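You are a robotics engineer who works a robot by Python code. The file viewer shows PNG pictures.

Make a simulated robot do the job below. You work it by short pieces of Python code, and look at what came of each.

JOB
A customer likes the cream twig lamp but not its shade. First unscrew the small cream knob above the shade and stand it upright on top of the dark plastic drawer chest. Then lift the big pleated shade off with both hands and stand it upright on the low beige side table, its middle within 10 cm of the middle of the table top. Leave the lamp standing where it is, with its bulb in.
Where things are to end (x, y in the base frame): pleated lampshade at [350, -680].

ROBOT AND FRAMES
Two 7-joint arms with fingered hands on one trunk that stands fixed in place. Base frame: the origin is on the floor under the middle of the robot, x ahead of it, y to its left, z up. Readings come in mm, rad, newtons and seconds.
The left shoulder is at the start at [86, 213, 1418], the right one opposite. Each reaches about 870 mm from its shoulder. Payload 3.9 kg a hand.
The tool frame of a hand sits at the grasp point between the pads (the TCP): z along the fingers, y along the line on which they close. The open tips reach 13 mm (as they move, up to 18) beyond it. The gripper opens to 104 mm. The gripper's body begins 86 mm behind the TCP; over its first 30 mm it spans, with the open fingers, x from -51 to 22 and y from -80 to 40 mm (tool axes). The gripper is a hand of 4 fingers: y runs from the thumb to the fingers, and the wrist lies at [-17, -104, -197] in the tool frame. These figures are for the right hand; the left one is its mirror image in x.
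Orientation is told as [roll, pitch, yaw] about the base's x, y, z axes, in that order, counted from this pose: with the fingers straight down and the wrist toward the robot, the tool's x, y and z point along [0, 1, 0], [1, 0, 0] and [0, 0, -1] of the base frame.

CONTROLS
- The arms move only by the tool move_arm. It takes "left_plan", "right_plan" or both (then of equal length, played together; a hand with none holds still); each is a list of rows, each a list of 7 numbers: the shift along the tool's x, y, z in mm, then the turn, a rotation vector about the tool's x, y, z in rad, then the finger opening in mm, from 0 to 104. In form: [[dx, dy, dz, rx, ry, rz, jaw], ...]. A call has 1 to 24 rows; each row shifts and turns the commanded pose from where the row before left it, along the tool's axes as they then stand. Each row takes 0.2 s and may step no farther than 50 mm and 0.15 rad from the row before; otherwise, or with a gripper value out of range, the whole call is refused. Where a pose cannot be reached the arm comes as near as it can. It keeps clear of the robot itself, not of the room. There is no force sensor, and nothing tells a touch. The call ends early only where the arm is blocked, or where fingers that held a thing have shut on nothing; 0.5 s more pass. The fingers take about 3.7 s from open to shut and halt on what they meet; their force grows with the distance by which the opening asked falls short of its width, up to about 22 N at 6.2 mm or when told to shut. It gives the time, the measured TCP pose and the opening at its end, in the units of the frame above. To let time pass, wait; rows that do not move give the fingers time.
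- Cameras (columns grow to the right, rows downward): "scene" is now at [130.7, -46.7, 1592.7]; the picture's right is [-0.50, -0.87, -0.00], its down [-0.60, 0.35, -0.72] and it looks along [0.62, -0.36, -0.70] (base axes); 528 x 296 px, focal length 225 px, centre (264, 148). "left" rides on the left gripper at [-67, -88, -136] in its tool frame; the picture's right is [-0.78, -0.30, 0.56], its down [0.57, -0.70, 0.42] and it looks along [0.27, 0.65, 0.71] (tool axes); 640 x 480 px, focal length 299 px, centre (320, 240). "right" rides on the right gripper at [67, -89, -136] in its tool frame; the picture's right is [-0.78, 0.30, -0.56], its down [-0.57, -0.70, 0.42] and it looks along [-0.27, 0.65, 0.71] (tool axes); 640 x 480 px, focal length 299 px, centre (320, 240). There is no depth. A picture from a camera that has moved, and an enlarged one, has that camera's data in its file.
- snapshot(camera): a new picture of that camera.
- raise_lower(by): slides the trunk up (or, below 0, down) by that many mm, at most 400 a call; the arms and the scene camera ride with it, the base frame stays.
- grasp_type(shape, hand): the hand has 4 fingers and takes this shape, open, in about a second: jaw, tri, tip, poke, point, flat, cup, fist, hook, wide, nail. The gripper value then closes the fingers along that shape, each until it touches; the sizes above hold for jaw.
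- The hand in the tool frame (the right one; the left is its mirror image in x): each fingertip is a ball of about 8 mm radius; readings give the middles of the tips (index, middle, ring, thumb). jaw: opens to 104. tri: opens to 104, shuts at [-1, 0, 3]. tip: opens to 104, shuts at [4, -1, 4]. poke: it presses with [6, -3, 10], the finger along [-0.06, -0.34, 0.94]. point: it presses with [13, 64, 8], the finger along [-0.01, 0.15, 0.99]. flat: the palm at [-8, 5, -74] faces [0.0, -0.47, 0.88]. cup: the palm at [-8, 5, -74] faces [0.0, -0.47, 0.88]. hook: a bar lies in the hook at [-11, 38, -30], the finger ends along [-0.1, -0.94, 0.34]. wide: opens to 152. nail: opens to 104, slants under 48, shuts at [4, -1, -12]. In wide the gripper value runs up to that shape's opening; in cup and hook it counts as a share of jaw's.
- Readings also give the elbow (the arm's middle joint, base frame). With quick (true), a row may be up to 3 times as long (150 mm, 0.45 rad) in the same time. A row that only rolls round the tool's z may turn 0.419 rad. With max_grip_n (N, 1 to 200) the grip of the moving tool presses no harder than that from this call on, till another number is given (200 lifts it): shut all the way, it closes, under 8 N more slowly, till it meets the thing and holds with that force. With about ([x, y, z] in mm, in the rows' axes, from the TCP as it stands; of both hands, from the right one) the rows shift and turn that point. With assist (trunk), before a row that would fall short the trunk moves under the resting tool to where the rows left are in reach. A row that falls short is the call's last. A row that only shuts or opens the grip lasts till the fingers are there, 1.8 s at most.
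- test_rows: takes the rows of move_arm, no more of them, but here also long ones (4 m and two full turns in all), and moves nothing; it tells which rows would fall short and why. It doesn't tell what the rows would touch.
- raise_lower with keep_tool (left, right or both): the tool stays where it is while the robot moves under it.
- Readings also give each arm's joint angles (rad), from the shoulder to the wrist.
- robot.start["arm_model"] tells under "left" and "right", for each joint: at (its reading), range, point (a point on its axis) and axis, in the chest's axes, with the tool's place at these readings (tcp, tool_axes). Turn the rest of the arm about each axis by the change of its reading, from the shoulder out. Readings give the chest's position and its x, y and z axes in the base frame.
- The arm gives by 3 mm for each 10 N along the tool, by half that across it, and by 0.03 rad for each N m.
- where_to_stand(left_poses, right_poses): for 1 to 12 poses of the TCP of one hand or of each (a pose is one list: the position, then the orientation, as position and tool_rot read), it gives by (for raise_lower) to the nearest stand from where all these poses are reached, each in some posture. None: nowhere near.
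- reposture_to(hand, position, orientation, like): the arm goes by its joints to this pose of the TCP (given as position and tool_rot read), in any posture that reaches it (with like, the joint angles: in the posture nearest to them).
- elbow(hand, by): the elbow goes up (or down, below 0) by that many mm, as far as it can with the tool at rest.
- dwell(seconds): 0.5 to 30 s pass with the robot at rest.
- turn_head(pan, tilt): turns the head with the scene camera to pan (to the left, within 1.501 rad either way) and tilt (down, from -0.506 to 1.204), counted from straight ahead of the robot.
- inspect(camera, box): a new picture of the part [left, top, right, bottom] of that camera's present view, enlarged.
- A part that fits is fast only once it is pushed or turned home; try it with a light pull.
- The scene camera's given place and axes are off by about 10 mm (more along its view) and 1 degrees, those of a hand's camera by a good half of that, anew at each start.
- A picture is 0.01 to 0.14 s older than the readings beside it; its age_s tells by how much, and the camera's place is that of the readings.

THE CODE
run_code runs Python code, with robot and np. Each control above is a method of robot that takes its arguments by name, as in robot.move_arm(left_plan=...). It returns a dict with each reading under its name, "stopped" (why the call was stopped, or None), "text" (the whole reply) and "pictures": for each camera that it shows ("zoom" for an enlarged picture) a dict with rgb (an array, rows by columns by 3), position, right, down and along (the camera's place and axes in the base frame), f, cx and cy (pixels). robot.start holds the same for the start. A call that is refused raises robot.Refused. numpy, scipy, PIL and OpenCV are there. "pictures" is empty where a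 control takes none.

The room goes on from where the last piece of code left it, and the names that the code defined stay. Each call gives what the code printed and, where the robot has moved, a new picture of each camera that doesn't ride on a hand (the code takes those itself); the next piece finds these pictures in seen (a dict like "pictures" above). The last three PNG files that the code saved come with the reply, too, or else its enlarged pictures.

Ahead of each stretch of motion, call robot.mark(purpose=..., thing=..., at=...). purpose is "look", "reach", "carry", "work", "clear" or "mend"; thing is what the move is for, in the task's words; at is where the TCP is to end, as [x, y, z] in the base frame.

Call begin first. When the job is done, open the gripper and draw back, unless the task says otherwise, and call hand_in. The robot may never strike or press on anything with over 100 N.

Request:
begin()

```text
The code runs in /workdir/runs/start0.
t: 0.0
left_position: [436.5, -40.7, 1613.7]
left_tool_rot: [0.0, -0.001, 0.0]
left_grip_width: 103.7
left_shape: jaw
left_fingertips: [[-12.2, 58.9, 3.1], [12.1, 60.6, 4.1], [34.8, 60.0, -0.1], [0.2, -59.5, 1.3]]
left_joint angles: [2.218, 0.78, -0.967, 1.628, 1.693, -1.946, 1.382]
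left_elbow: [291.4, 269.3, 1616.9]
right_position: [362.6, -439.8, 1514.0]
right_tool_rot: [-0.002, -0.001, 0.0]
right_grip_width: 103.6
right_shape: jaw
right_fingertips: [[11.7, 59.9, 2.3], [-11.3, 60.5, 4.3], [-35.2, 59.1, 0.1], [0.2, -60.0, 1.5]]
right_joint angles: [1.264, 2.484, -0.663, 2.026, 2.276, -1.377, 0.18]
right_elbow: [-46.6, -433.4, 1541.7]
trunk travel left (down, up): [-840.0, 100.0]
chest position: [0.8, -0.3, 1385.8]
chest axes: [[1.0, 0.0002, -0.0001], [-0.0002, 1.0, 0.0001], [0.0001, -0.0001, 1.0]]
head pan, tilt: [-0.524, 0.768]
at 0 s; pictures: scene
```

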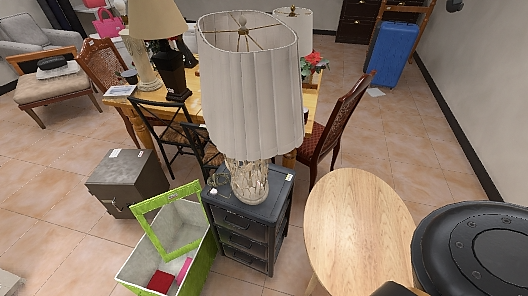

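```python
from PIL import Image
import json
print({k:v for k,v in robot.start.items() if k not in('pictures','text')})
def save(p,name,scale=1):
    im=Image.fromarray(np.asarray(p['rgb']).astype(np.uint8))
    if scale!=1: im=im.resize((int(im.width*scale),int(im.height*scale)),Image.LANCZOS)
    im.save(name)
def meta(p): return {k:(np.round(v,4).tolist() if k!='rgb' and not isinstance(v,str) else (v.shape if k=='rgb' else v)) for k,v in p.items()}
S0=robot.snapshot(camera='scene')['pictures']['scene']; print(meta(S0)); save(S0,'s0.png',2.5)
L0=robot.snapshot(camera='left')['pictures']['left']; print(meta(L0)); save(L0,'l0.png',1.5)
R0=robot.snapshot(camera='right')['pictures']['right']; print(meta(R0)); save(R0,'r0.png',1.5)
```

```text
{'stopped': None, 't': 0.0, 'left_position': [436.5, -40.7, 1613.7], 'left_tool_rot': [0.0, -0.001, 0.0], 'left_grip_width': 103.7, 'left_shape': 'jaw', 'left_fingertips': [[-12.2, 58.9, 3.1], [12.1, 60.6, 4.1], [34.8, 60.0, -0.1], [0.2, -59.5, 1.3]], 'left_joint angles': [2.218, 0.78, -0.967, 1.628, 1.693, -1.946, 1.382], 'left_elbow': [291.4, 269.3, 1616.9], 'right_position': [362.6, -439.8, 1514.0], 'right_tool_rot': [-0.002, -0.001, 0.0], 'right_grip_width': 103.6, 'right_shape': 'jaw', 'right_fingertips': [[11.7, 59.9, 2.3], [-11.3, 60.5, 4.3], [-35.2, 59.1, 0.1], [0.2, -60.0, 1.5]], 'right_joint angles': [1.264, 2.484, -0.663, 2.026, 2.276, -1.377, 0.18], 'right_elbow': [-46.6, -433.4, 1541.7], 'trunk travel left (down, up)': [-840.0, 100.0], 'chest position': [0.8, -0.3, 1385.8], 'chest axes': [[1.0, 0.0002, -0.0001], [-0.0002, 1.0, 0.0001], [0.0001, -0.0001, 1.0]], 'head pan, tilt': [-0.524, 0.768], 'arm_model': {'left': {'at': [2.21901, 0.78051, -0.96744, 1.62909, 1.69349, -1.94517, 1.38213], 'range': [[-1.15192, 2.96706], [-0.40143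, 2.56563], [-2.56563, 2.56563], [0.03491, 2.51327], [-2.86234, 2.86234], [-2.00713, 2.00713], [-3.00197, 3.00197]], 'point': [[69.8, 153.7, 0.1], [86.2, 213.5, 31.5], [147.5, 238.1, 87.7], [289.4, 268.7, 231.9], [301.6, 175.9, 295.3], [331.3, -24.4, 423.8], [364.4, -24.4, 379.9]], 'axis': [[0.0, -0.9554, -0.2954], [-0.6038, -0.2355, 0.7615], [-0.7068, -0.2835, -0.6481], [0.7063, -0.3336, -0.6244], [0.0804, 0.9141, -0.3975], [-0.7845, -0.188, -0.591], [-0.6017, 0.0001, 0.7987]], 'slides': [False, False, False, False, False, False, False], 'tcp': [435.7, -41.2, 227.2], 'tool_axes': [[-0.0004, 1.0, -0.0004], [1.0, 0.0004, -0.0002], [-0.0002, -0.0004, -1.0]]}, 'right': {'at': [1.26309, 2.4843, -0.66288, 2.0265, 2.27643, -1.37776, 0.17959], 'range': [[-1.15192, 2.96706], [-0.40143, 2.56563], [-2.56563, 2.56563], [0.03491, 2.51327], [-2.86234, 2.86234], [-2.00713, 2.00713], [-3.00197, 3.00197]], 'point': [[69.8, -153.3, 0.1], [89.4, -218.6, 13.8], [41.8, -281.9, 49.2], [-47.9, -434.4, 152.0], [43.5, -436.8, 218.5], [257.8, -456.6, 324.4], [290.9, -456.6, 280.5]], 'axis': [[0.0, -0.9553, 0.2957], [-0.3028, -0.2818, -0.9105], [-0.5487, -0.7296, 0.4083], [-0.4279, 0.6646, 0.6125], [0.8864, 0.1761, 0.4281], [0.1431, -0.9838, 0.1085], [0.6021, -0.0005, -0.7984]], 'slides': [False, False, False, False, False, False, False], 'tcp': [362.3, -439.9, 127.9], 'tool_axes': [[-0.0004, 1.0, -0.0009], [1.0, 0.0004, 0.0003], [0.0003, -0.0009, -1.0]]}}}
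{'position': [130.7, -46.7, 1592.7], 'right': [-0.5003, -0.8659, -0.0001], 'down': [-0.6021, 0.3479, -0.7187], 'along': [0.6223, -0.3595, -0.6953], 'f': 225.3, 'cx': 264.0, 'cy': 148.0, 'age_s': 0.032, 'rgb': (296, 528, 3)}
{'position': [347.1, -109.3, 1749.5], 'right': [-0.2968, -0.7762, -0.5562], 'down': [-0.701, 0.5727, -0.425], 'along': [0.6485, 0.2637, -0.7141], 'f': 299.1, 'cx': 320.0, 'cy': 240.0, 'age_s': 0.043, 'rgb': (480, 640, 3)}
{'position': [273.8, -372.9, 1651.4], 'right': [0.2965, -0.7747, 0.5585], 'down': [-0.6996, -0.5743, -0.4252], 'along': [0.6501, -0.2647, -0.7123], 'f': 299.1, 'cx': 320.0, 'cy': 240.0, 'age_s': 0.024, 'rgb': (480, 640, 3)}
at 0 s; pictures: s0.png, l0.png, r0.png
```

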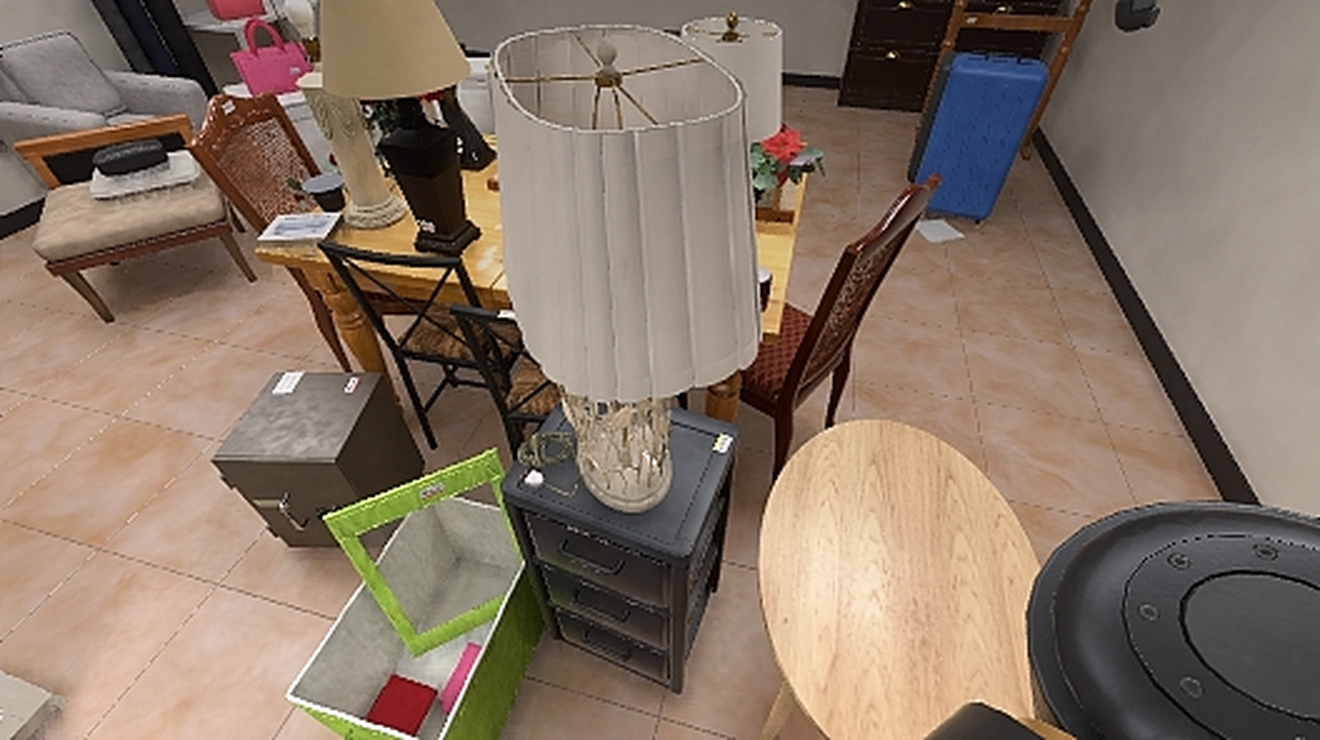

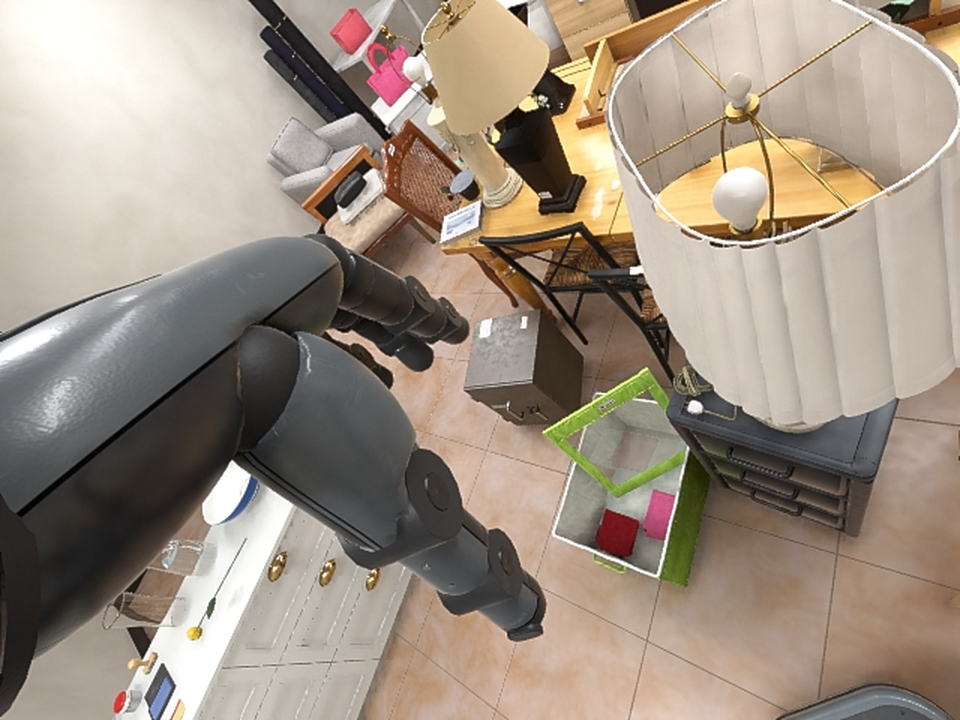

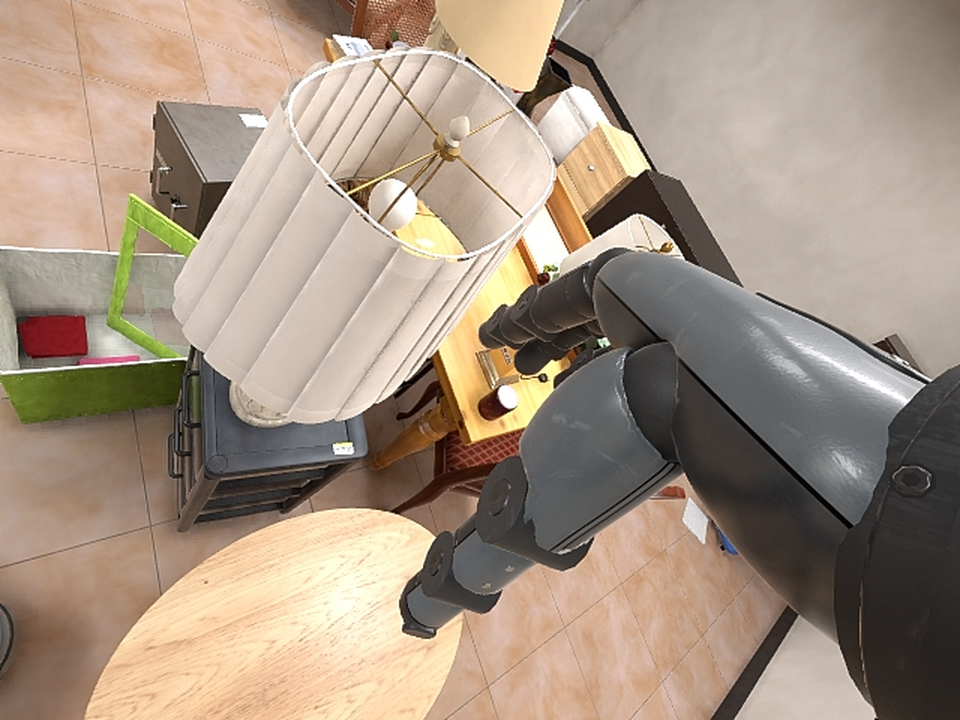

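```python
def zoom(cam,box,name,scale=1):
    p=robot.inspect(camera=cam,box=box)['pictures']['zoom']; save(p,name,scale); print(name,meta(p)); return p
Zs=zoom('scene',[215,5,275,50],'zs.png')
Zl=zoom('left',[440,25,546,105],'zl.png')
Zr=zoom('right',[250,50,356,130],'zr.png')
```

```text
zs.png {'position': [130.7, -46.7, 1592.7], 'right': [-0.5003, -0.8659, -0.0001], 'down': [-0.6021, 0.3479, -0.7187], 'along': [0.6223, -0.3595, -0.6953], 'f': 1482.2, 'cx': 389.0, 'cy': 940.6, 'age_s': 0.032, 'rgb': (296, 528, 3)}
zl.png {'position': [347.1, -109.3, 1749.5], 'right': [-0.2968, -0.7762, -0.5562], 'down': [-0.701, 0.5727, -0.425], 'along': [0.6485, 0.2637, -0.7141], 'f': 1794.7, 'cx': -718.0, 'cy': 1290.0, 'age_s': 0.043, 'rgb': (480, 640, 3)}
zr.png {'position': [273.8, -372.9, 1651.4], 'right': [0.2965, -0.7747, 0.5585], 'down': [-0.6996, -0.5743, -0.4252], 'along': [0.6501, -0.2647, -0.7123], 'f': 1794.7, 'cx': 422.0, 'cy': 1140.0, 'age_s': 0.024, 'rgb': (480, 640, 3)}
at 0 s; pictures: zs.png, zl.png, zr.png
```

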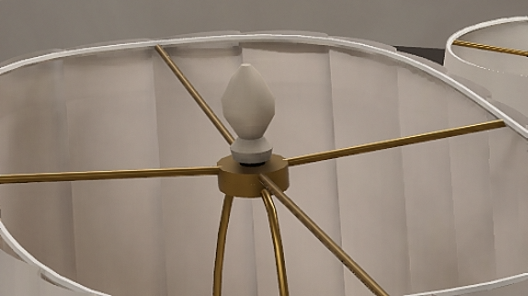

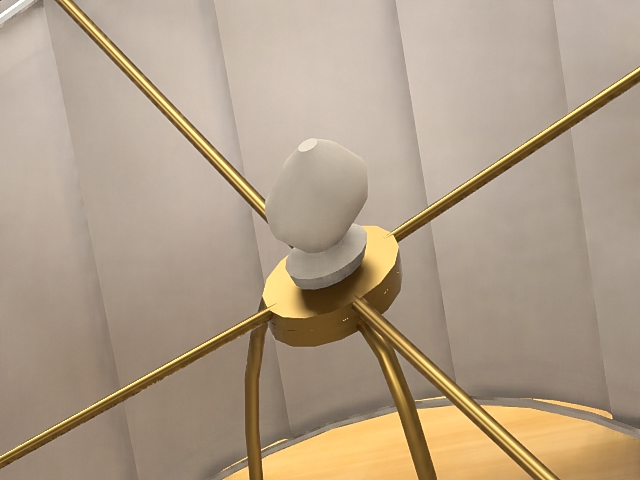

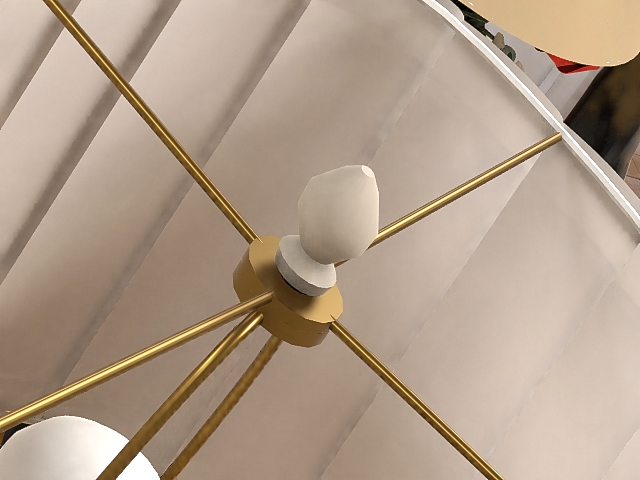

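```python
def ray(p,u,v):
    d=np.array(p['along'])+np.array(p['right'])*(u-p['cx'])/p['f']+np.array(p['down'])*(v-p['cy'])/p['f']
    return np.array(p['position'],float), d/np.linalg.norm(d)
def tri(*obs):
    A=np.zeros((3,3));b=np.zeros(3);rs=[ray(*o) for o in obs]
    for o,d in rs:
        M=np.eye(3)-np.outer(d,d);A+=M;b+=M@o
    x=np.linalg.solve(A,b)
    return np.round(x,1),[round(float(np.linalg.norm(np.cross(x-o,d))),1) for o,d in rs]
def onz(p,u,v,z):
    o,d=ray(p,u,v);return o+d*(z-o[2])/d[2]
def proj(p,X):
    X=np.asarray(X,float)-np.array(p['position']);z=X@np.array(p['along'])
    return np.stack([p['cx']+p['f']*(X@np.array(p['right']))/z,p['cy']+p['f']*(X@np.array(p['down']))/z],-1)
print('tip',tri((Zs,246,65),(Zl,307.5,145),(Zr,368,172)), tri((Zl,307.5,145),(Zr,368,172)))
print('hub top',tri((Zs,253,164),(Zl,331,272),(Zr,294,280)),tri((Zl,331,272),(Zr,294,280)))
print('bulb mid',tri((Zs,248,104),(Zl,317,197),(Zr,339,213)),tri((Zl,317,197),(Zr,339,213)))
Zs2=zoom('scene',[180,140,320,235],'zs.png',2)
Zl2=zoom('left',[430,220,620,365],'zl.png',1.5)
Zr2=zoom('right',[90,220,270,360],'zr.png',1.5)
```

```text
tip (array([ 742.1, -339.2, 1426.4]), [6.7, 2.3, 4.9]) (array([ 742.9, -342. , 1422.7]), [1.5, 1.5])
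hub top (array([ 741. , -339.1, 1390.3]), [6.2, 2.3, 4.6]) (array([ 741.3, -341.7, 1387.1]), [1.5, 1.5])
bulb mid (array([ 741.5, -338.9, 1412.7]), [6.6, 2.4, 4.5]) (array([ 741.8, -341.6, 1409.4]), [1.2, 1.2])
zs.png {'position': [130.7, -46.7, 1592.7], 'right': [-0.5003, -0.8659, -0.0001], 'down': [-0.6021, 0.3479, -0.7187], 'along': [0.6223, -0.3595, -0.6953], 'f': 702.1, 'cx': 307.6, 'cy': 24.9, 'age_s': 0.032, 'rgb': (296, 528, 3)}
zl.png {'position': [347.1, -109.3, 1749.5], 'right': [-0.2968, -0.7762, -0.5562], 'down': [-0.701, 0.5727, -0.425], 'along': [0.6485, 0.2637, -0.7141], 'f': 990.2, 'cx': -358.6, 'cy': 66.2, 'age_s': 0.043, 'rgb': (480, 640, 3)}
zr.png {'position': [273.8, -372.9, 1651.4], 'right': [0.2965, -0.7747, 0.5585], 'down': [-0.6996, -0.5743, -0.4252], 'along': [0.6501, -0.2647, -0.7123], 'f': 1025.6, 'cx': 800.0, 'cy': 68.6, 'age_s': 0.024, 'rgb': (480, 640, 3)}
at 0 s; pictures: zs.png, zl.png, zr.png
```

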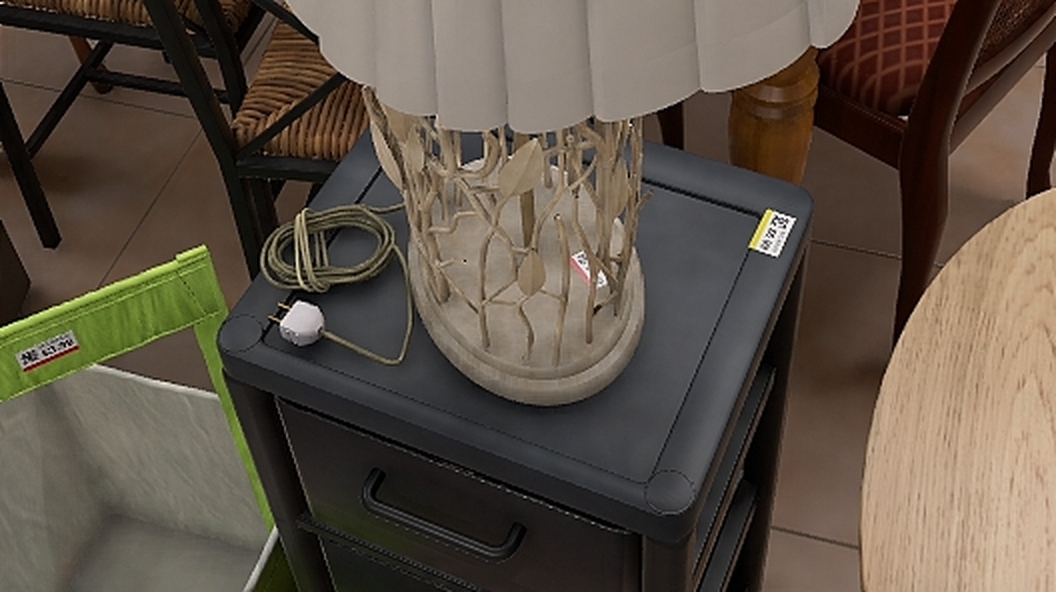

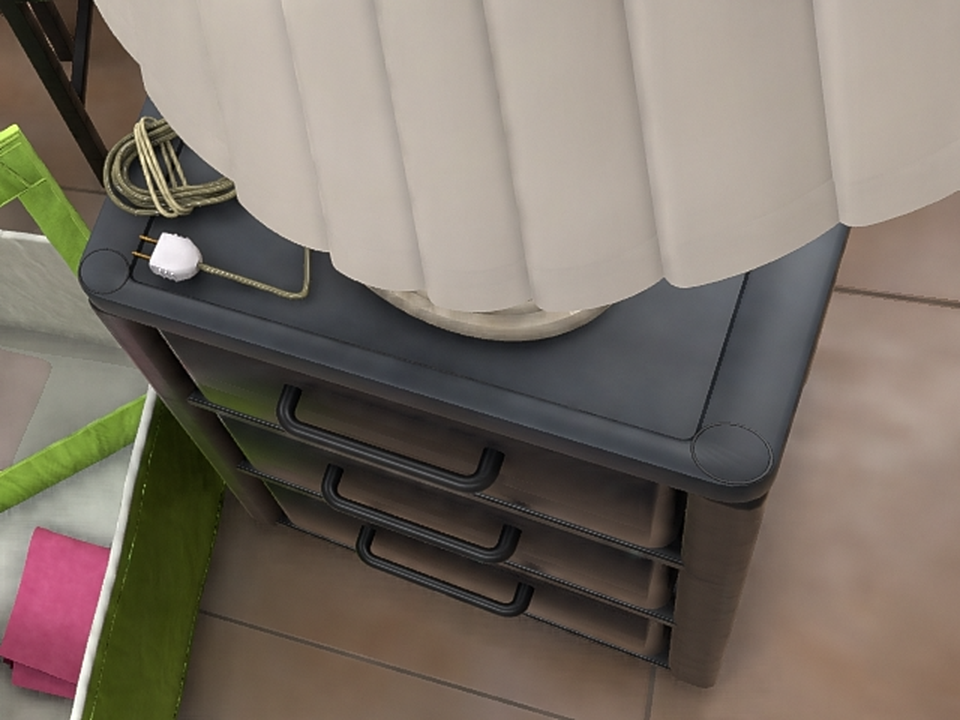

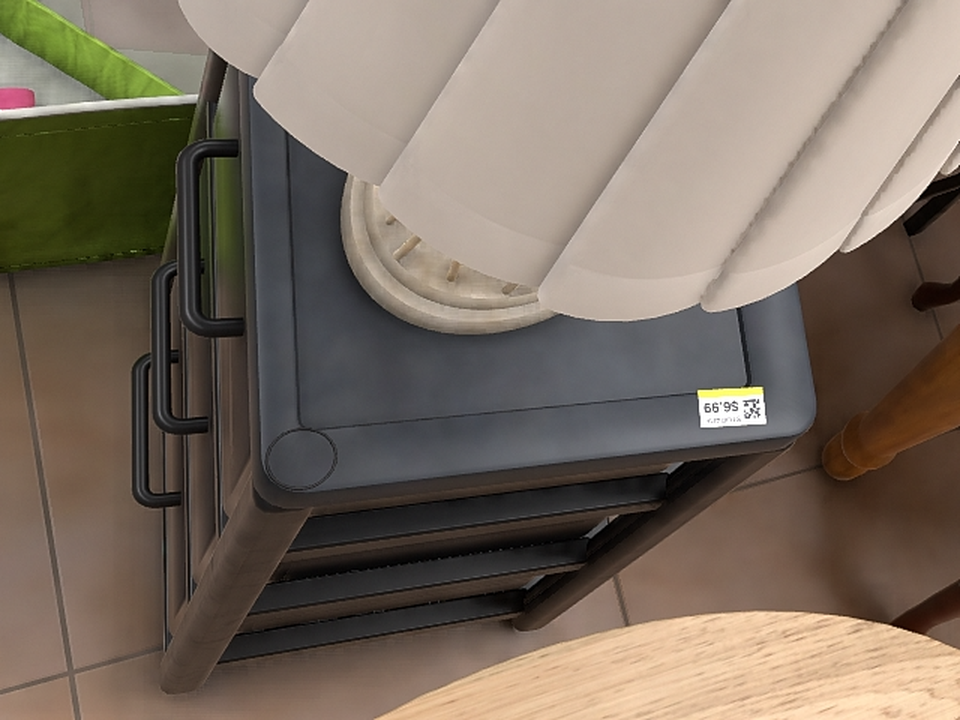

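```python
print('near right circle',tri((Zs2,670/2,492/2),(Zl2,731/1.5,452/1.5),(Zr2,302/1.5,459/1.5)),tri((Zl2,731/1.5,452/1.5),(Zr2,302/1.5,459/1.5)))
print('near left circle',tri((Zs2,241/2,332/2),(Zl2,104/1.5,271/1.5)))
print('label',tri((Zs2,773/2,232/2),(Zr2,732/1.5,407/1.5)))
print('plug',tri((Zs2,303/2,323/2),(Zl2,176/1.5,257/1.5)))
print('foot',tri((Zl2,695/1.5,685/1.5),(Zr2,176/1.5,692/1.5)))
Zs3=zoom('scene',[130,0,400,170],'zs.png',2)
Zl3=zoom('left',[380,0,640,290],'zl.png',1.5)
Zr3=zoom('right',[100,20,400,290],'zr.png',1.5)
```

```text
near right circle (array([ 537.9, -326.3,  686.4]), [0.9, 2.5, 3.3]) (array([ 536.6, -326. ,  693.7]), [2.7, 2.7])
near left circle (array([ 810.3, -112.4,  692.5]), [2.8, 2.8])
label (array([ 688.9, -514.9,  694.6]), [2.4, 2.4])
plug (array([ 789. , -155.9,  699.7]), [3.1, 3.1])
foot (array([ 528.1, -326.4, -110.8]), [7.4, 7.4])
zs.png {'position': [130.7, -46.7, 1592.7], 'right': [-0.5003, -0.8659, -0.0001], 'down': [-0.6021, 0.3479, -0.7187], 'along': [0.6223, -0.3595, -0.6953], 'f': 392.3, 'cx': 262.3, 'cy': 257.7, 'age_s': 0.032, 'rgb': (296, 528, 3)}
zl.png {'position': [347.1, -109.3, 1749.5], 'right': [-0.2968, -0.7762, -0.5562], 'down': [-0.701, 0.5727, -0.425], 'along': [0.6485, 0.2637, -0.7141], 'f': 495.1, 'cx': 110.3, 'cy': 397.2, 'age_s': 0.043, 'rgb': (480, 640, 3)}
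zr.png {'position': [273.8, -372.9, 1651.4], 'right': [0.2965, -0.7747, 0.5585], 'down': [-0.6996, -0.5743, -0.4252], 'along': [0.6501, -0.2647, -0.7123], 'f': 531.8, 'cx': 444.4, 'cy': 391.1, 'age_s': 0.024, 'rgb': (480, 640, 3)}
at 0 s; pictures: zs.png, zl.png, zr.png
```

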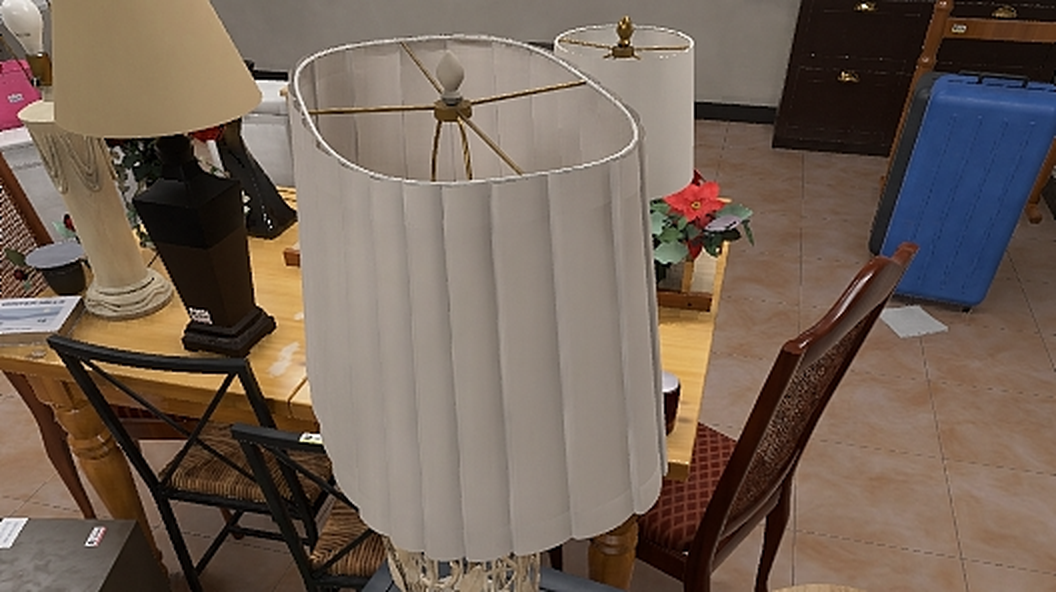

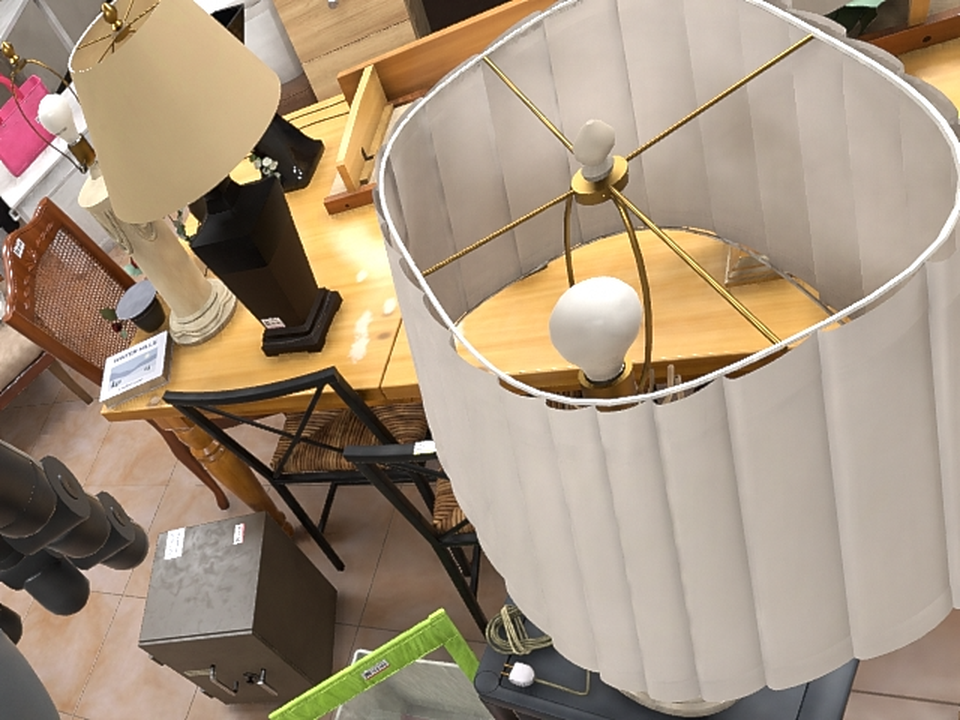

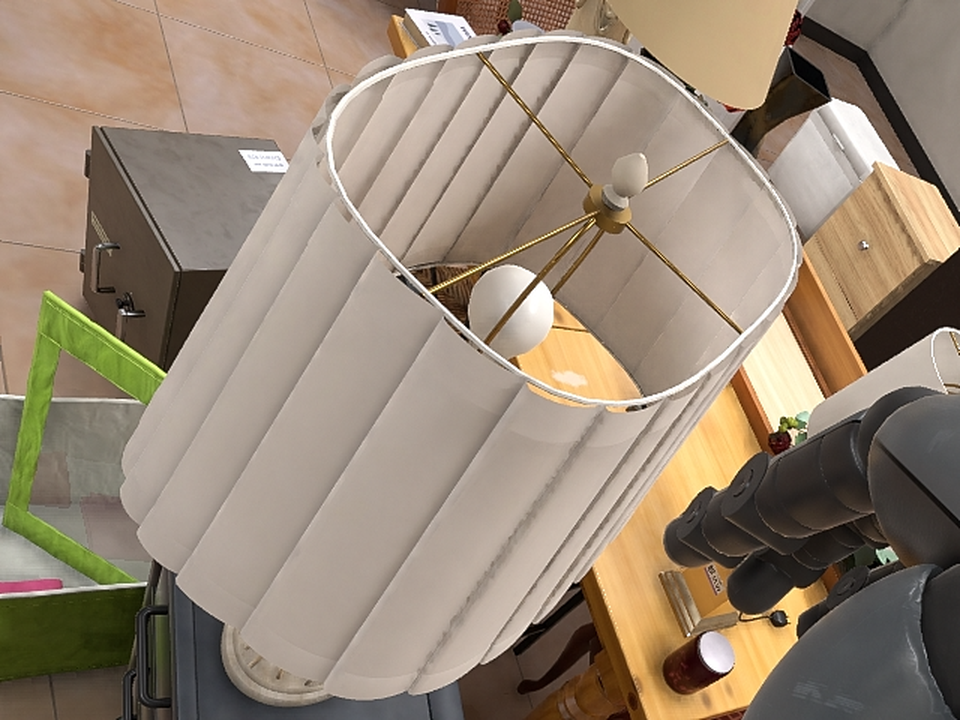

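```python
from scipy.optimize import least_squares
from scipy.spatial.transform import Rotation as Rot
pts={
'far':[('s',Zs3,401/2,42/2),('l',Zl3,484/1.5,58/1.5),('r',Zr3,727/1.5,141/1.5)],
'right':[('s',Zs3,586/2,82/2),('l',Zl3,812/1.5,38/1.5),('r',Zr3,742/1.5,333/1.5)],
'near':[('s',Zs3,522/2,174/2),('l',Zl3,779/1.5,343/1.5),('r',Zr3,430/1.5,291/1.5)],
'left':[('s',Zs3,309/2,112/2),('l',Zl3,423/1.5,274/1.5),('r',Zr3,478/1.5,54/1.5)],
'tip':[('s',Zs,246,65),('l',Zl,307.5,145),('r',Zr,368,172)],
'hub':[('s',Zs,253,164),('l',Zl,331,272),('r',Zr,294,280)],
'nrc':[('s',Zs2,670/2,492/2),('l',Zl2,731/1.5,452/1.5),('r',Zr2,302/1.5,459/1.5)],
'nlc':[('s',Zs2,241/2,332/2),('l',Zl2,104/1.5,271/1.5)],
'label':[('s',Zs2,773/2,232/2),('r',Zr2,732/1.5,407/1.5)],
'plug':[('s',Zs2,303/2,323/2),('l',Zl2,176/1.5,257/1.5)],
'safelabel':[('s',Zs3,96/2,536/2),('l',Zl3,239/1.5,533/1.5)],
'safelabel2':[('s',S0,287/2.5,382/2.5),('l',Zl3,175/1.5,544/1.5),('r',Zr3,263/1.5,161/1.5)],
}
for k,o in pts.items(): print(k,tri(*[x[1:] for x in o]))
def corr(p,c):
    q=dict(p);R=Rot.from_rotvec(c[3:]).as_matrix()
    q['position']=np.array(p['position'])+c[:3]
    for a in('right','down','along'): q[a]=R@np.array(p[a])
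    return q
names=list(pts)
X0=np.array([tri(*[x[1:] for x in pts[k]])[0] for k in names])
def res(v):
    C={'s':v[:6],'l':v[6:12],'r':v[12:18]};X=v[18:].reshape(-1,3);r=[]
    for k,x in zip(names,X):
        for c,p,u,w in pts[k]:
            r+=list((proj(corr(p,C[c]),x)-[u,w])/max(0.7,p['f']/1200))
    r+=list(C['s']/[7,7,7,.011,.011,.011])+list(C['l']/[3.5,3.5,3.5,.006,.006,.006])+list(C['r']/[3.5,3.5,3.5,.006,.006,.006])
    return np.array(r)
sol=least_squares(res,np.r_[np.zeros(18),X0.ravel()],x_scale='jac')
v=sol.x;C={'s':v[:6],'l':v[6:12],'r':v[12:18]};print({k:np.round(c,4) for k,c in C.items()},sol.cost)
cov=np.linalg.inv(sol.jac.T@sol.jac);sd=np.sqrt(np.diag(cov))[18:].reshape(-1,3)
for k,x,s in zip(names,v[18:].reshape(-1,3),sd):print(k,np.round(x,1),np.round(s,1))
```

```text
far (array([ 914.3, -372.2, 1395.3]), [7.4, 3.6, 4.6])
right (array([ 715.1, -446.4, 1398.2]), [5.0, 1.2, 3.9])
near (array([ 570.1, -305.5, 1396.7]), [7.5, 2.6, 5.4])
left (array([ 764.4, -230.4, 1394.6]), [7.1, 3.4, 5.3])
tip (array([ 742.1, -339.2, 1426.4]), [6.7, 2.3, 4.9])
hub (array([ 741. , -339.1, 1390.3]), [6.2, 2.3, 4.6])
nrc (array([ 537.9, -326.3,  686.4]), [0.9, 2.5, 3.3])
nlc (array([ 810.3, -112.4,  692.5]), [2.8, 2.8])
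label (array([ 688.9, -514.9,  694.6]), [2.4, 2.4])
plug (array([ 789. , -155.9,  699.7]), [3.1, 3.1])
safelabel (array([1595.4,  151.4,  402.1]), [6.3, 6.3])
safelabel2 (array([1642.1,  301.6,  452.3]), [7.1, 11.4, 4.8])
{'s': array([ 1.87440e+00, -6.98750e+00, -1.37575e+01,  4.20000e-03,
       -4.60000e-03,  1.80000e-03]), 'l': array([ 1.1442e+00,  1.1401e+00, -2.9980e-01, -8.0000e-04, -1.0000e-04,
        8.8000e-03]), 'r': array([-1.6129e+00,  6.0690e-01,  3.7391e+00,  3.7000e-03,  2.6000e-03,
       -9.0000e-03])} 13.856153018990536
far [ 935.9 -378.4 1383.1] [12.3  4.7  6.7]
right [ 731.8 -454.7 1384.9] [8.1 5.1 6.1]
near [ 576.2 -307.8 1387.7] [5.3 3.2 5.5]
left [ 774.7 -231.6 1386.3] [8.7 3.3 6.1]
tip [ 755.4 -343.3 1416.6] [8.2 3.8 5.5]
hub [ 753.9 -343.  1379.9] [8.3 3.8 6.1]
nrc [ 538.7 -324.6  684.8] [ 7.1  5.2 21.3]
nlc [ 813.  -111.   687.3] [12.4  5.5 22. ]
label [ 690.4 -515.2  686.3] [10.2  8.2 22.2]
plug [ 792.6 -154.8  692.9] [12.   5.1 21.8]
safelabel [1580.5  154.3  415. ] [41.4 13.5 40.6]
safelabel2 [1668.9  311.8  428.8] [49.4 19.8 45.1]
at 0 s; pictures: none, as the robot has not moved
```

```python
rim_r=[(478,49),(420,60),(370,80),(338,112),(329,150),(345,198),(390,255),(430,297),(480,345),(540,385),(610,403),(670,392),(720,360),(775,300),(798,250),(785,205),(740,152),(690,100),(640,60),(580,41),(530,41)]
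P=np.array([onz(Zr3,u/1.5,v/1.5,1392) for u,v in rim_r]);c=np.array([741.5,-341])
a=np.radians(-11);Rz=np.array([[np.cos(a),np.sin(a)],[-np.sin(a),np.cos(a)]])
print(np.round(np.c_[P,(P[:,:2]-c)@Rz.T]))
Zs4=zoom('scene',[190,100,320,175],'zs.png',2)
Zl4=zoom('left',[440,170,640,320],'zl.png',1.5)
Zr4=zoom('right',[105,160,305,310],'zr.png',1.5)
```

```text
[[ 763. -231. 1392.   -0.  112.]
 [ 712. -221. 1392.  -52.  112.]
 [ 667. -218. 1392.  -97.  106.]
 [ 629. -224. 1392. -133.   94.]
 [ 603. -236. 1392. -156.   76.]
 [ 583. -257. 1392. -171.   53.]
 [ 572. -287. 1392. -177.   21.]
 [ 566. -311. 1392. -178.   -4.]
 [ 562. -340. 1392. -177.  -33.]
 [ 566. -372. 1392. -167.  -64.]
 [ 587. -404. 1392. -140.  -91.]
 [ 626. -428. 1392.  -97. -107.]
 [ 680. -445. 1392.  -40. -113.]
 [ 779. -461. 1392.   60. -110.]
 [ 859. -461. 1392.  138.  -96.]
 [ 900. -437. 1392.  174.  -64.]
 [ 914. -387. 1392.  178.  -12.]
 [ 919. -336. 1392.  173.   39.]
 [ 909. -292. 1392.  155.   80.]
 [ 864. -259. 1392.  104.  104.]
 [ 815. -242. 1392.   53.  111.]]
zs.png {'position': [130.7, -46.7, 1592.7], 'right': [-0.5003, -0.8659, -0.0001], 'down': [-0.6021, 0.3479, -0.7187], 'along': [0.6223, -0.3595, -0.6953], 'f': 889.3, 'cx': 299.5, 'cy': 189.4, 'age_s': 0.032, 'rgb': (296, 528, 3)}
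zl.png {'position': [347.1, -109.3, 1749.5], 'right': [-0.2968, -0.7762, -0.5562], 'down': [-0.701, 0.5727, -0.425], 'along': [0.6485, 0.2637, -0.7141], 'f': 957.2, 'cx': -384.0, 'cy': 224.0, 'age_s': 0.043, 'rgb': (480, 640, 3)}
zr.png {'position': [273.8, -372.9, 1651.4], 'right': [0.2965, -0.7747, 0.5585], 'down': [-0.6996, -0.5743, -0.4252], 'along': [0.6501, -0.2647, -0.7123], 'f': 957.2, 'cx': 688.0, 'cy': 256.0, 'age_s': 0.024, 'rgb': (480, 640, 3)}
at 0 s; pictures: zs.png, zl.png, zr.png
```

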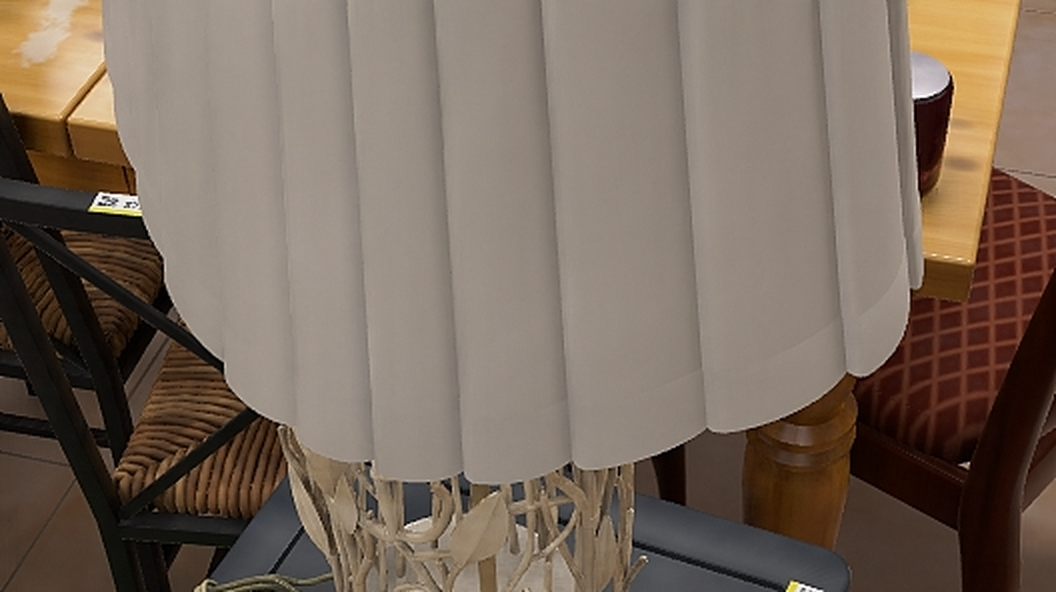

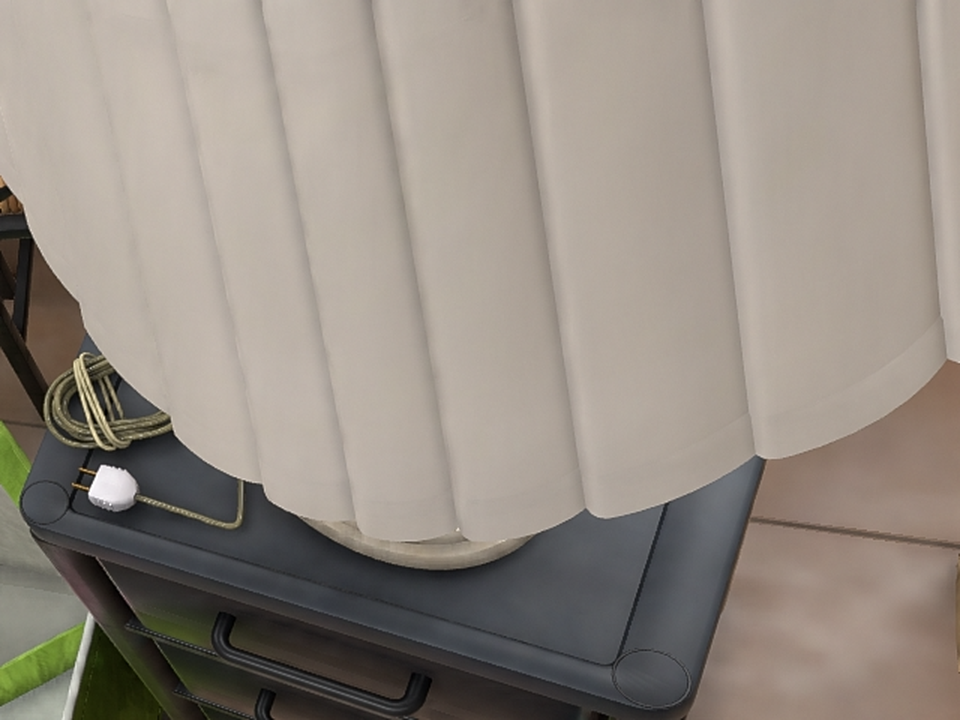

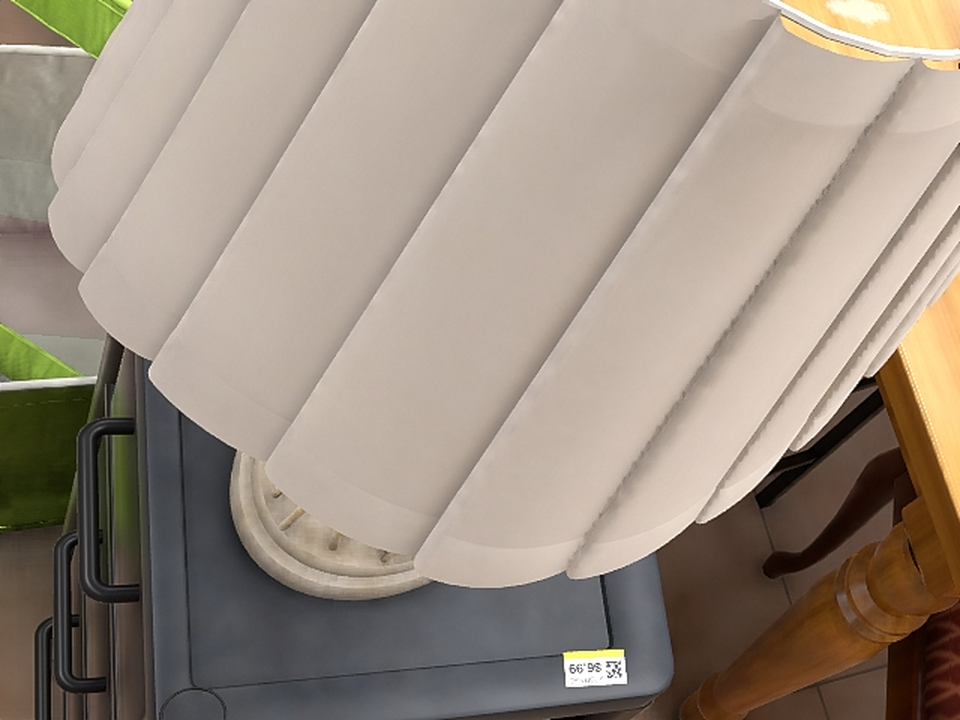

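```python
M=[((846,372),(947,358),(414,557)),((707,428),(757,455),(267,460)),((571,461),(585,508),(153,360)),((463,472),(459,531),(84,274)),((372,461),(356,520),(58,190))]
for i,(s,l,r) in enumerate(M):
    o=[('s',Zs4,s[0]/2,s[1]/2),('l',Zl4,l[0]/1.5,l[1]/1.5),('r',Zr4,r[0]/1.5,r[1]/1.5)]
    pts['n%d'%i]=o
    x,e=tri(*[q[1:] for q in o]);print(x,e,np.round((x[:2]-c)@Rz.T))
del pts['safelabel2']
names=list(pts)
X0=np.array([tri(*[x[1:] for x in pts[k]])[0] for k in names])
sol=least_squares(res,np.r_[np.zeros(18),X0.ravel()],x_scale='jac')
v=sol.x;C={'s':v[:6],'l':v[6:12],'r':v[12:18]};print({k:np.round(c,4).tolist() for k,c in C.items()},sol.cost)
cov=np.linalg.inv(sol.jac.T@sol.jac);sd=np.sqrt(np.diag(cov))[18:].reshape(-1,3)
for k,x,s in zip(names,v[18:].reshape(-1,3),sd):print(k,np.round(x,1),np.round(s,1))
Zs5=zoom('scene',[270,150,528,296],'zs.png',2)
Zr5=zoom('right',[40,290,330,480],'zr.png',1.5)
```

```text
[ 502.7 -371.7 1126.2] [2.1, 2.0, 1.5] [-229.  -76.]
[ 505.  -311.4 1124.9] [2.4, 2.5, 1.7] [-238.  -16.]
[ 516.3 -260.9 1123.4] [2.9, 2.0, 1.4] [-236.   36.]
[ 530.1 -224.8 1123.7] [3.5, 2.1, 1.7] [-230.   74.]
[ 551.2 -199.3 1124.7] [3.8, 2.7, 1.1] [-214.  103.]
{'s': [2.6303, -6.917, -12.3445, 0.0064, -0.0025, 0.001], 'l': [0.964, 1.4378, -0.4355, 0.0001, -0.001, 0.0081], 'r': [-1.6218, 0.2914, 3.5218, 0.002, 0.0028, -0.008]} 21.61056533595332
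far [ 936.9 -378.8 1382.4] [11.9  4.6  6.5]
right [ 732.6 -455.2 1384.1] [8. 5. 6.]
near [ 576.9 -308.  1386.8] [5.2 3.2 5.4]
left [ 775.6 -231.6 1385.4] [8.5 3.3 5.9]
tip [ 756.2 -343.5 1415.9] [8.1 3.7 5.4]
hub [ 754.8 -343.2 1379.1] [8.1 3.8 6. ]
nrc [ 541.2 -325.6  675.2] [ 7.   5.2 20.5]
nlc [ 817.  -110.   680.3] [11.8  5.5 20.7]
label [ 694.5 -518.2  676.5] [ 9.9  8.1 21.5]
plug [ 796.4 -154.1  686. ] [11.4  5.2 20.6]
safelabel [1598.9  158.6  397.6] [38.2 12.8 37.3]
n0 [ 507.2 -373.5 1113.8] [ 5.   4.2 10. ]
n1 [ 508.4 -311.8 1115. ] [5.  3.7 9.9]
n2 [ 519.2 -260.6 1115. ] [5.1 3.4 9.9]
n3 [ 532.8 -224.2 1116.1] [5.3 3.4 9.9]
n4 [ 553.7 -198.6 1118. ] [5.6 3.4 9.9]
zs.png {'position': [130.7, -46.7, 1592.7], 'right': [-0.5003, -0.8659, -0.0001], 'down': [-0.6021, 0.3479, -0.7187], 'along': [0.6223, -0.3595, -0.6953], 'f': 456.8, 'cx': -7.2, 'cy': -4.1, 'age_s': 0.032, 'rgb': (296, 528, 3)}
zr.png {'position': [273.8, -372.9, 1651.4], 'right': [0.2965, -0.7747, 0.5585], 'down': [-0.6996, -0.5743, -0.4252], 'along': [0.6501, -0.2647, -0.7123], 'f': 660.1, 'cx': 617.9, 'cy': -49.7, 'age_s': 0.024, 'rgb': (480, 640, 3)}
at 0 s; pictures: zs.png, zr.png
```

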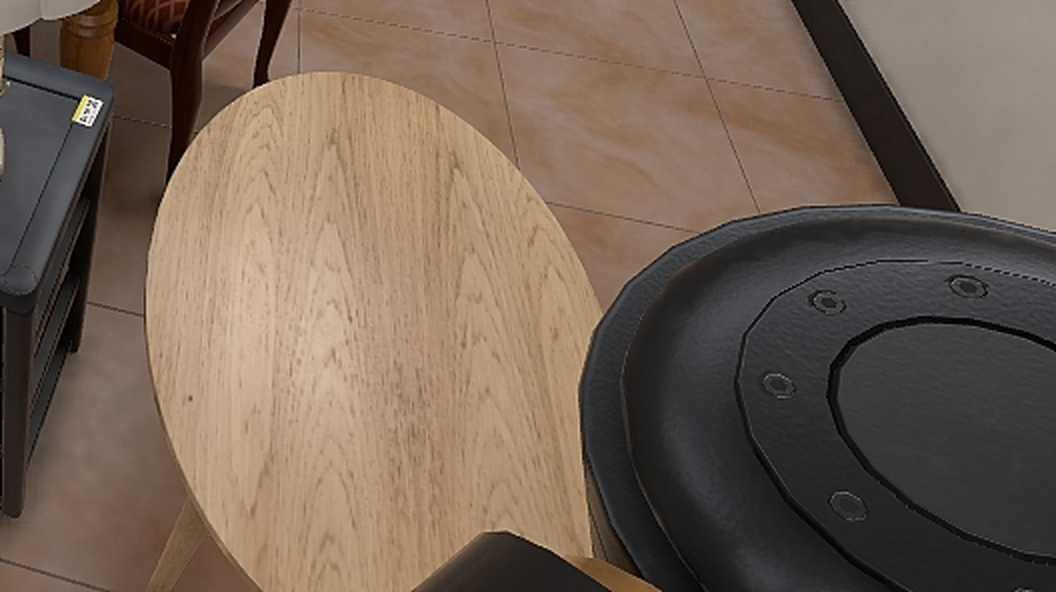

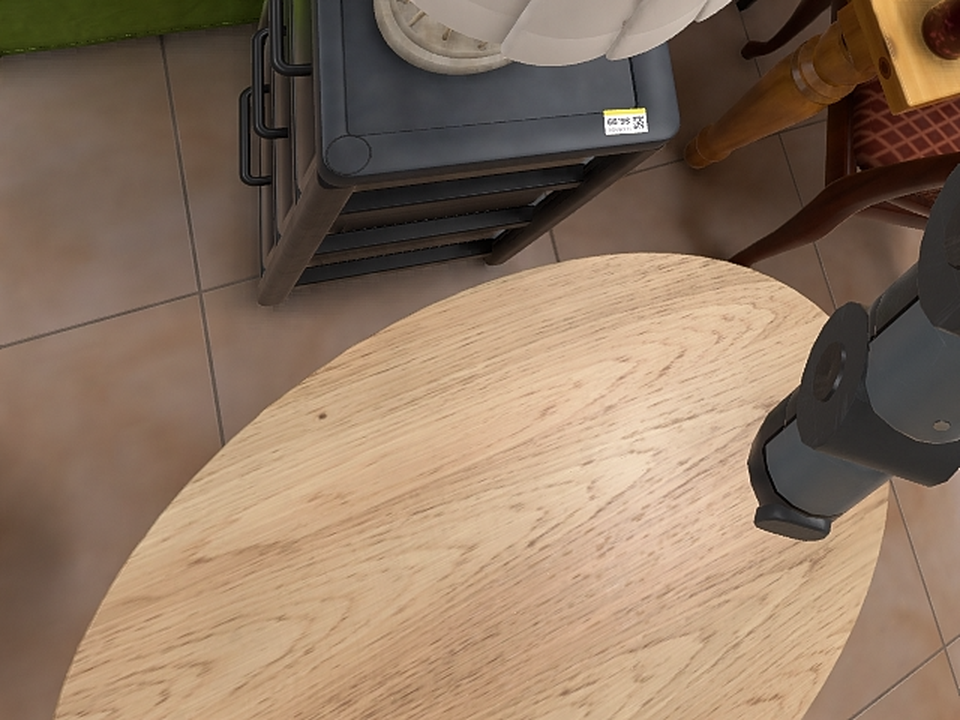

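```python
print(tri((Zs5,190/2,398/2),(Zr5,322/1.5,415/1.5)), tri((corr(Zs5,C['s']),190/2,398/2),(corr(Zr5,C['r']),322/1.5,415/1.5)))
es=[(330,72),(260,85),(200,130),(160,200),(146,290),(160,400),(195,495),(255,585),(400,87),(480,135),(550,210),(595,295)]
er=[(650,252),(560,263),(450,297),(350,350),(250,422),(160,515),(100,605),(58,705),(740,265),(810,300),(886,520),(865,620),(820,710)]
import cv2
for z in(450,500,550,600):
    A=np.array([onz(Zs5,u/2,w/2,z) for u,w in es]);B=np.array([onz(Zr5,u/1.5,w/1.5,z) for u,w in er])
    print(z,cv2.fitEllipse(A[:,:2].astype(np.float32)),cv2.fitEllipse(B[:,:2].astype(np.float32)))
r=res(sol.x);i=0
for k in names:
    n=2*len(pts[k]);print(k,np.round(r[i:i+n],1));i+=n
print(np.round(r[i:],1))
```

```text
(array([ 373.2, -437.5,  593.9]), [3.9, 3.9]) (array([ 372.3, -434.8,  591.2]), [0.0, 0.0])
450 ((377.87872314453125, -783.5436401367188), (595.7848510742188, 827.828125), 46.70781707763672) ((363.121337890625, -731.9934692382812), (594.892333984375, 811.7719116210938), 46.894012451171875)
500 ((367.0632019042969, -751.30224609375), (569.7156372070312, 791.6056518554688), 46.70781326293945) ((359.40386962890625, -717.0487060546875), (570.1340942382812, 777.9874877929688), 46.89402770996094)
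550 ((356.24761962890625, -719.0609130859375), (543.646484375, 755.3831176757812), 46.70780944824219) ((355.68658447265625, -702.1038818359375), (545.3756713867188, 744.203125), 46.894004821777344)
600 ((345.43206787109375, -686.819580078125), (517.5773315429688, 719.1607666015625), 46.707828521728516) ((351.96917724609375, -687.1591186523438), (520.6173706054688, 710.418701171875), 46.894004821777344)
far [ 0.5  0.3 -0.2 -0.3 -0.2 -0.1]
right [-1.   0.3  0.1 -0.8 -0.8  0.3]
near [ 2.1  1.6 -0.5 -1.2 -0.8 -0.6]
left [-0.4 -0.1  0.6  1.4  1.2 -0.5]
tip [-0.6 -0.1  0.3  0.   0.1  0.1]
hub [-0.4 -0.4  0.3  0.7  0.7  0. ]
nrc [-0.1  0.2  0.1 -0.4 -0.2 -0. ]
nlc [-0.3  0.1  0.2 -0.1]
label [-0.1 -0.1 -0.   0.1]
plug [ 0.4 -0.1 -0.3  0.1]
safelabel [ 0.3 -0.  -0.3  0.1]
n0 [ 0.7  0.8  0.2  0.4  0.5 -1.2]
n1 [ 0.2 -0.1 -0.4 -1.1 -0.9  0.7]
n2 [-0.3  0.1  0.2  0.2  0.2 -0.2]
n3 [-0.3  0.4  0.4 -0.3 -0.  -0.2]
n4 [-0.  -1.7 -1.   1.2  0.2  1.4]
[ 0.4 -1.  -1.8  0.6 -0.2  0.1  0.3  0.4 -0.1  0.  -0.2  1.3 -0.5  0.1
  1.   0.3  0.5 -1.3]
at 0 s; pictures: none, as the robot has not moved
```

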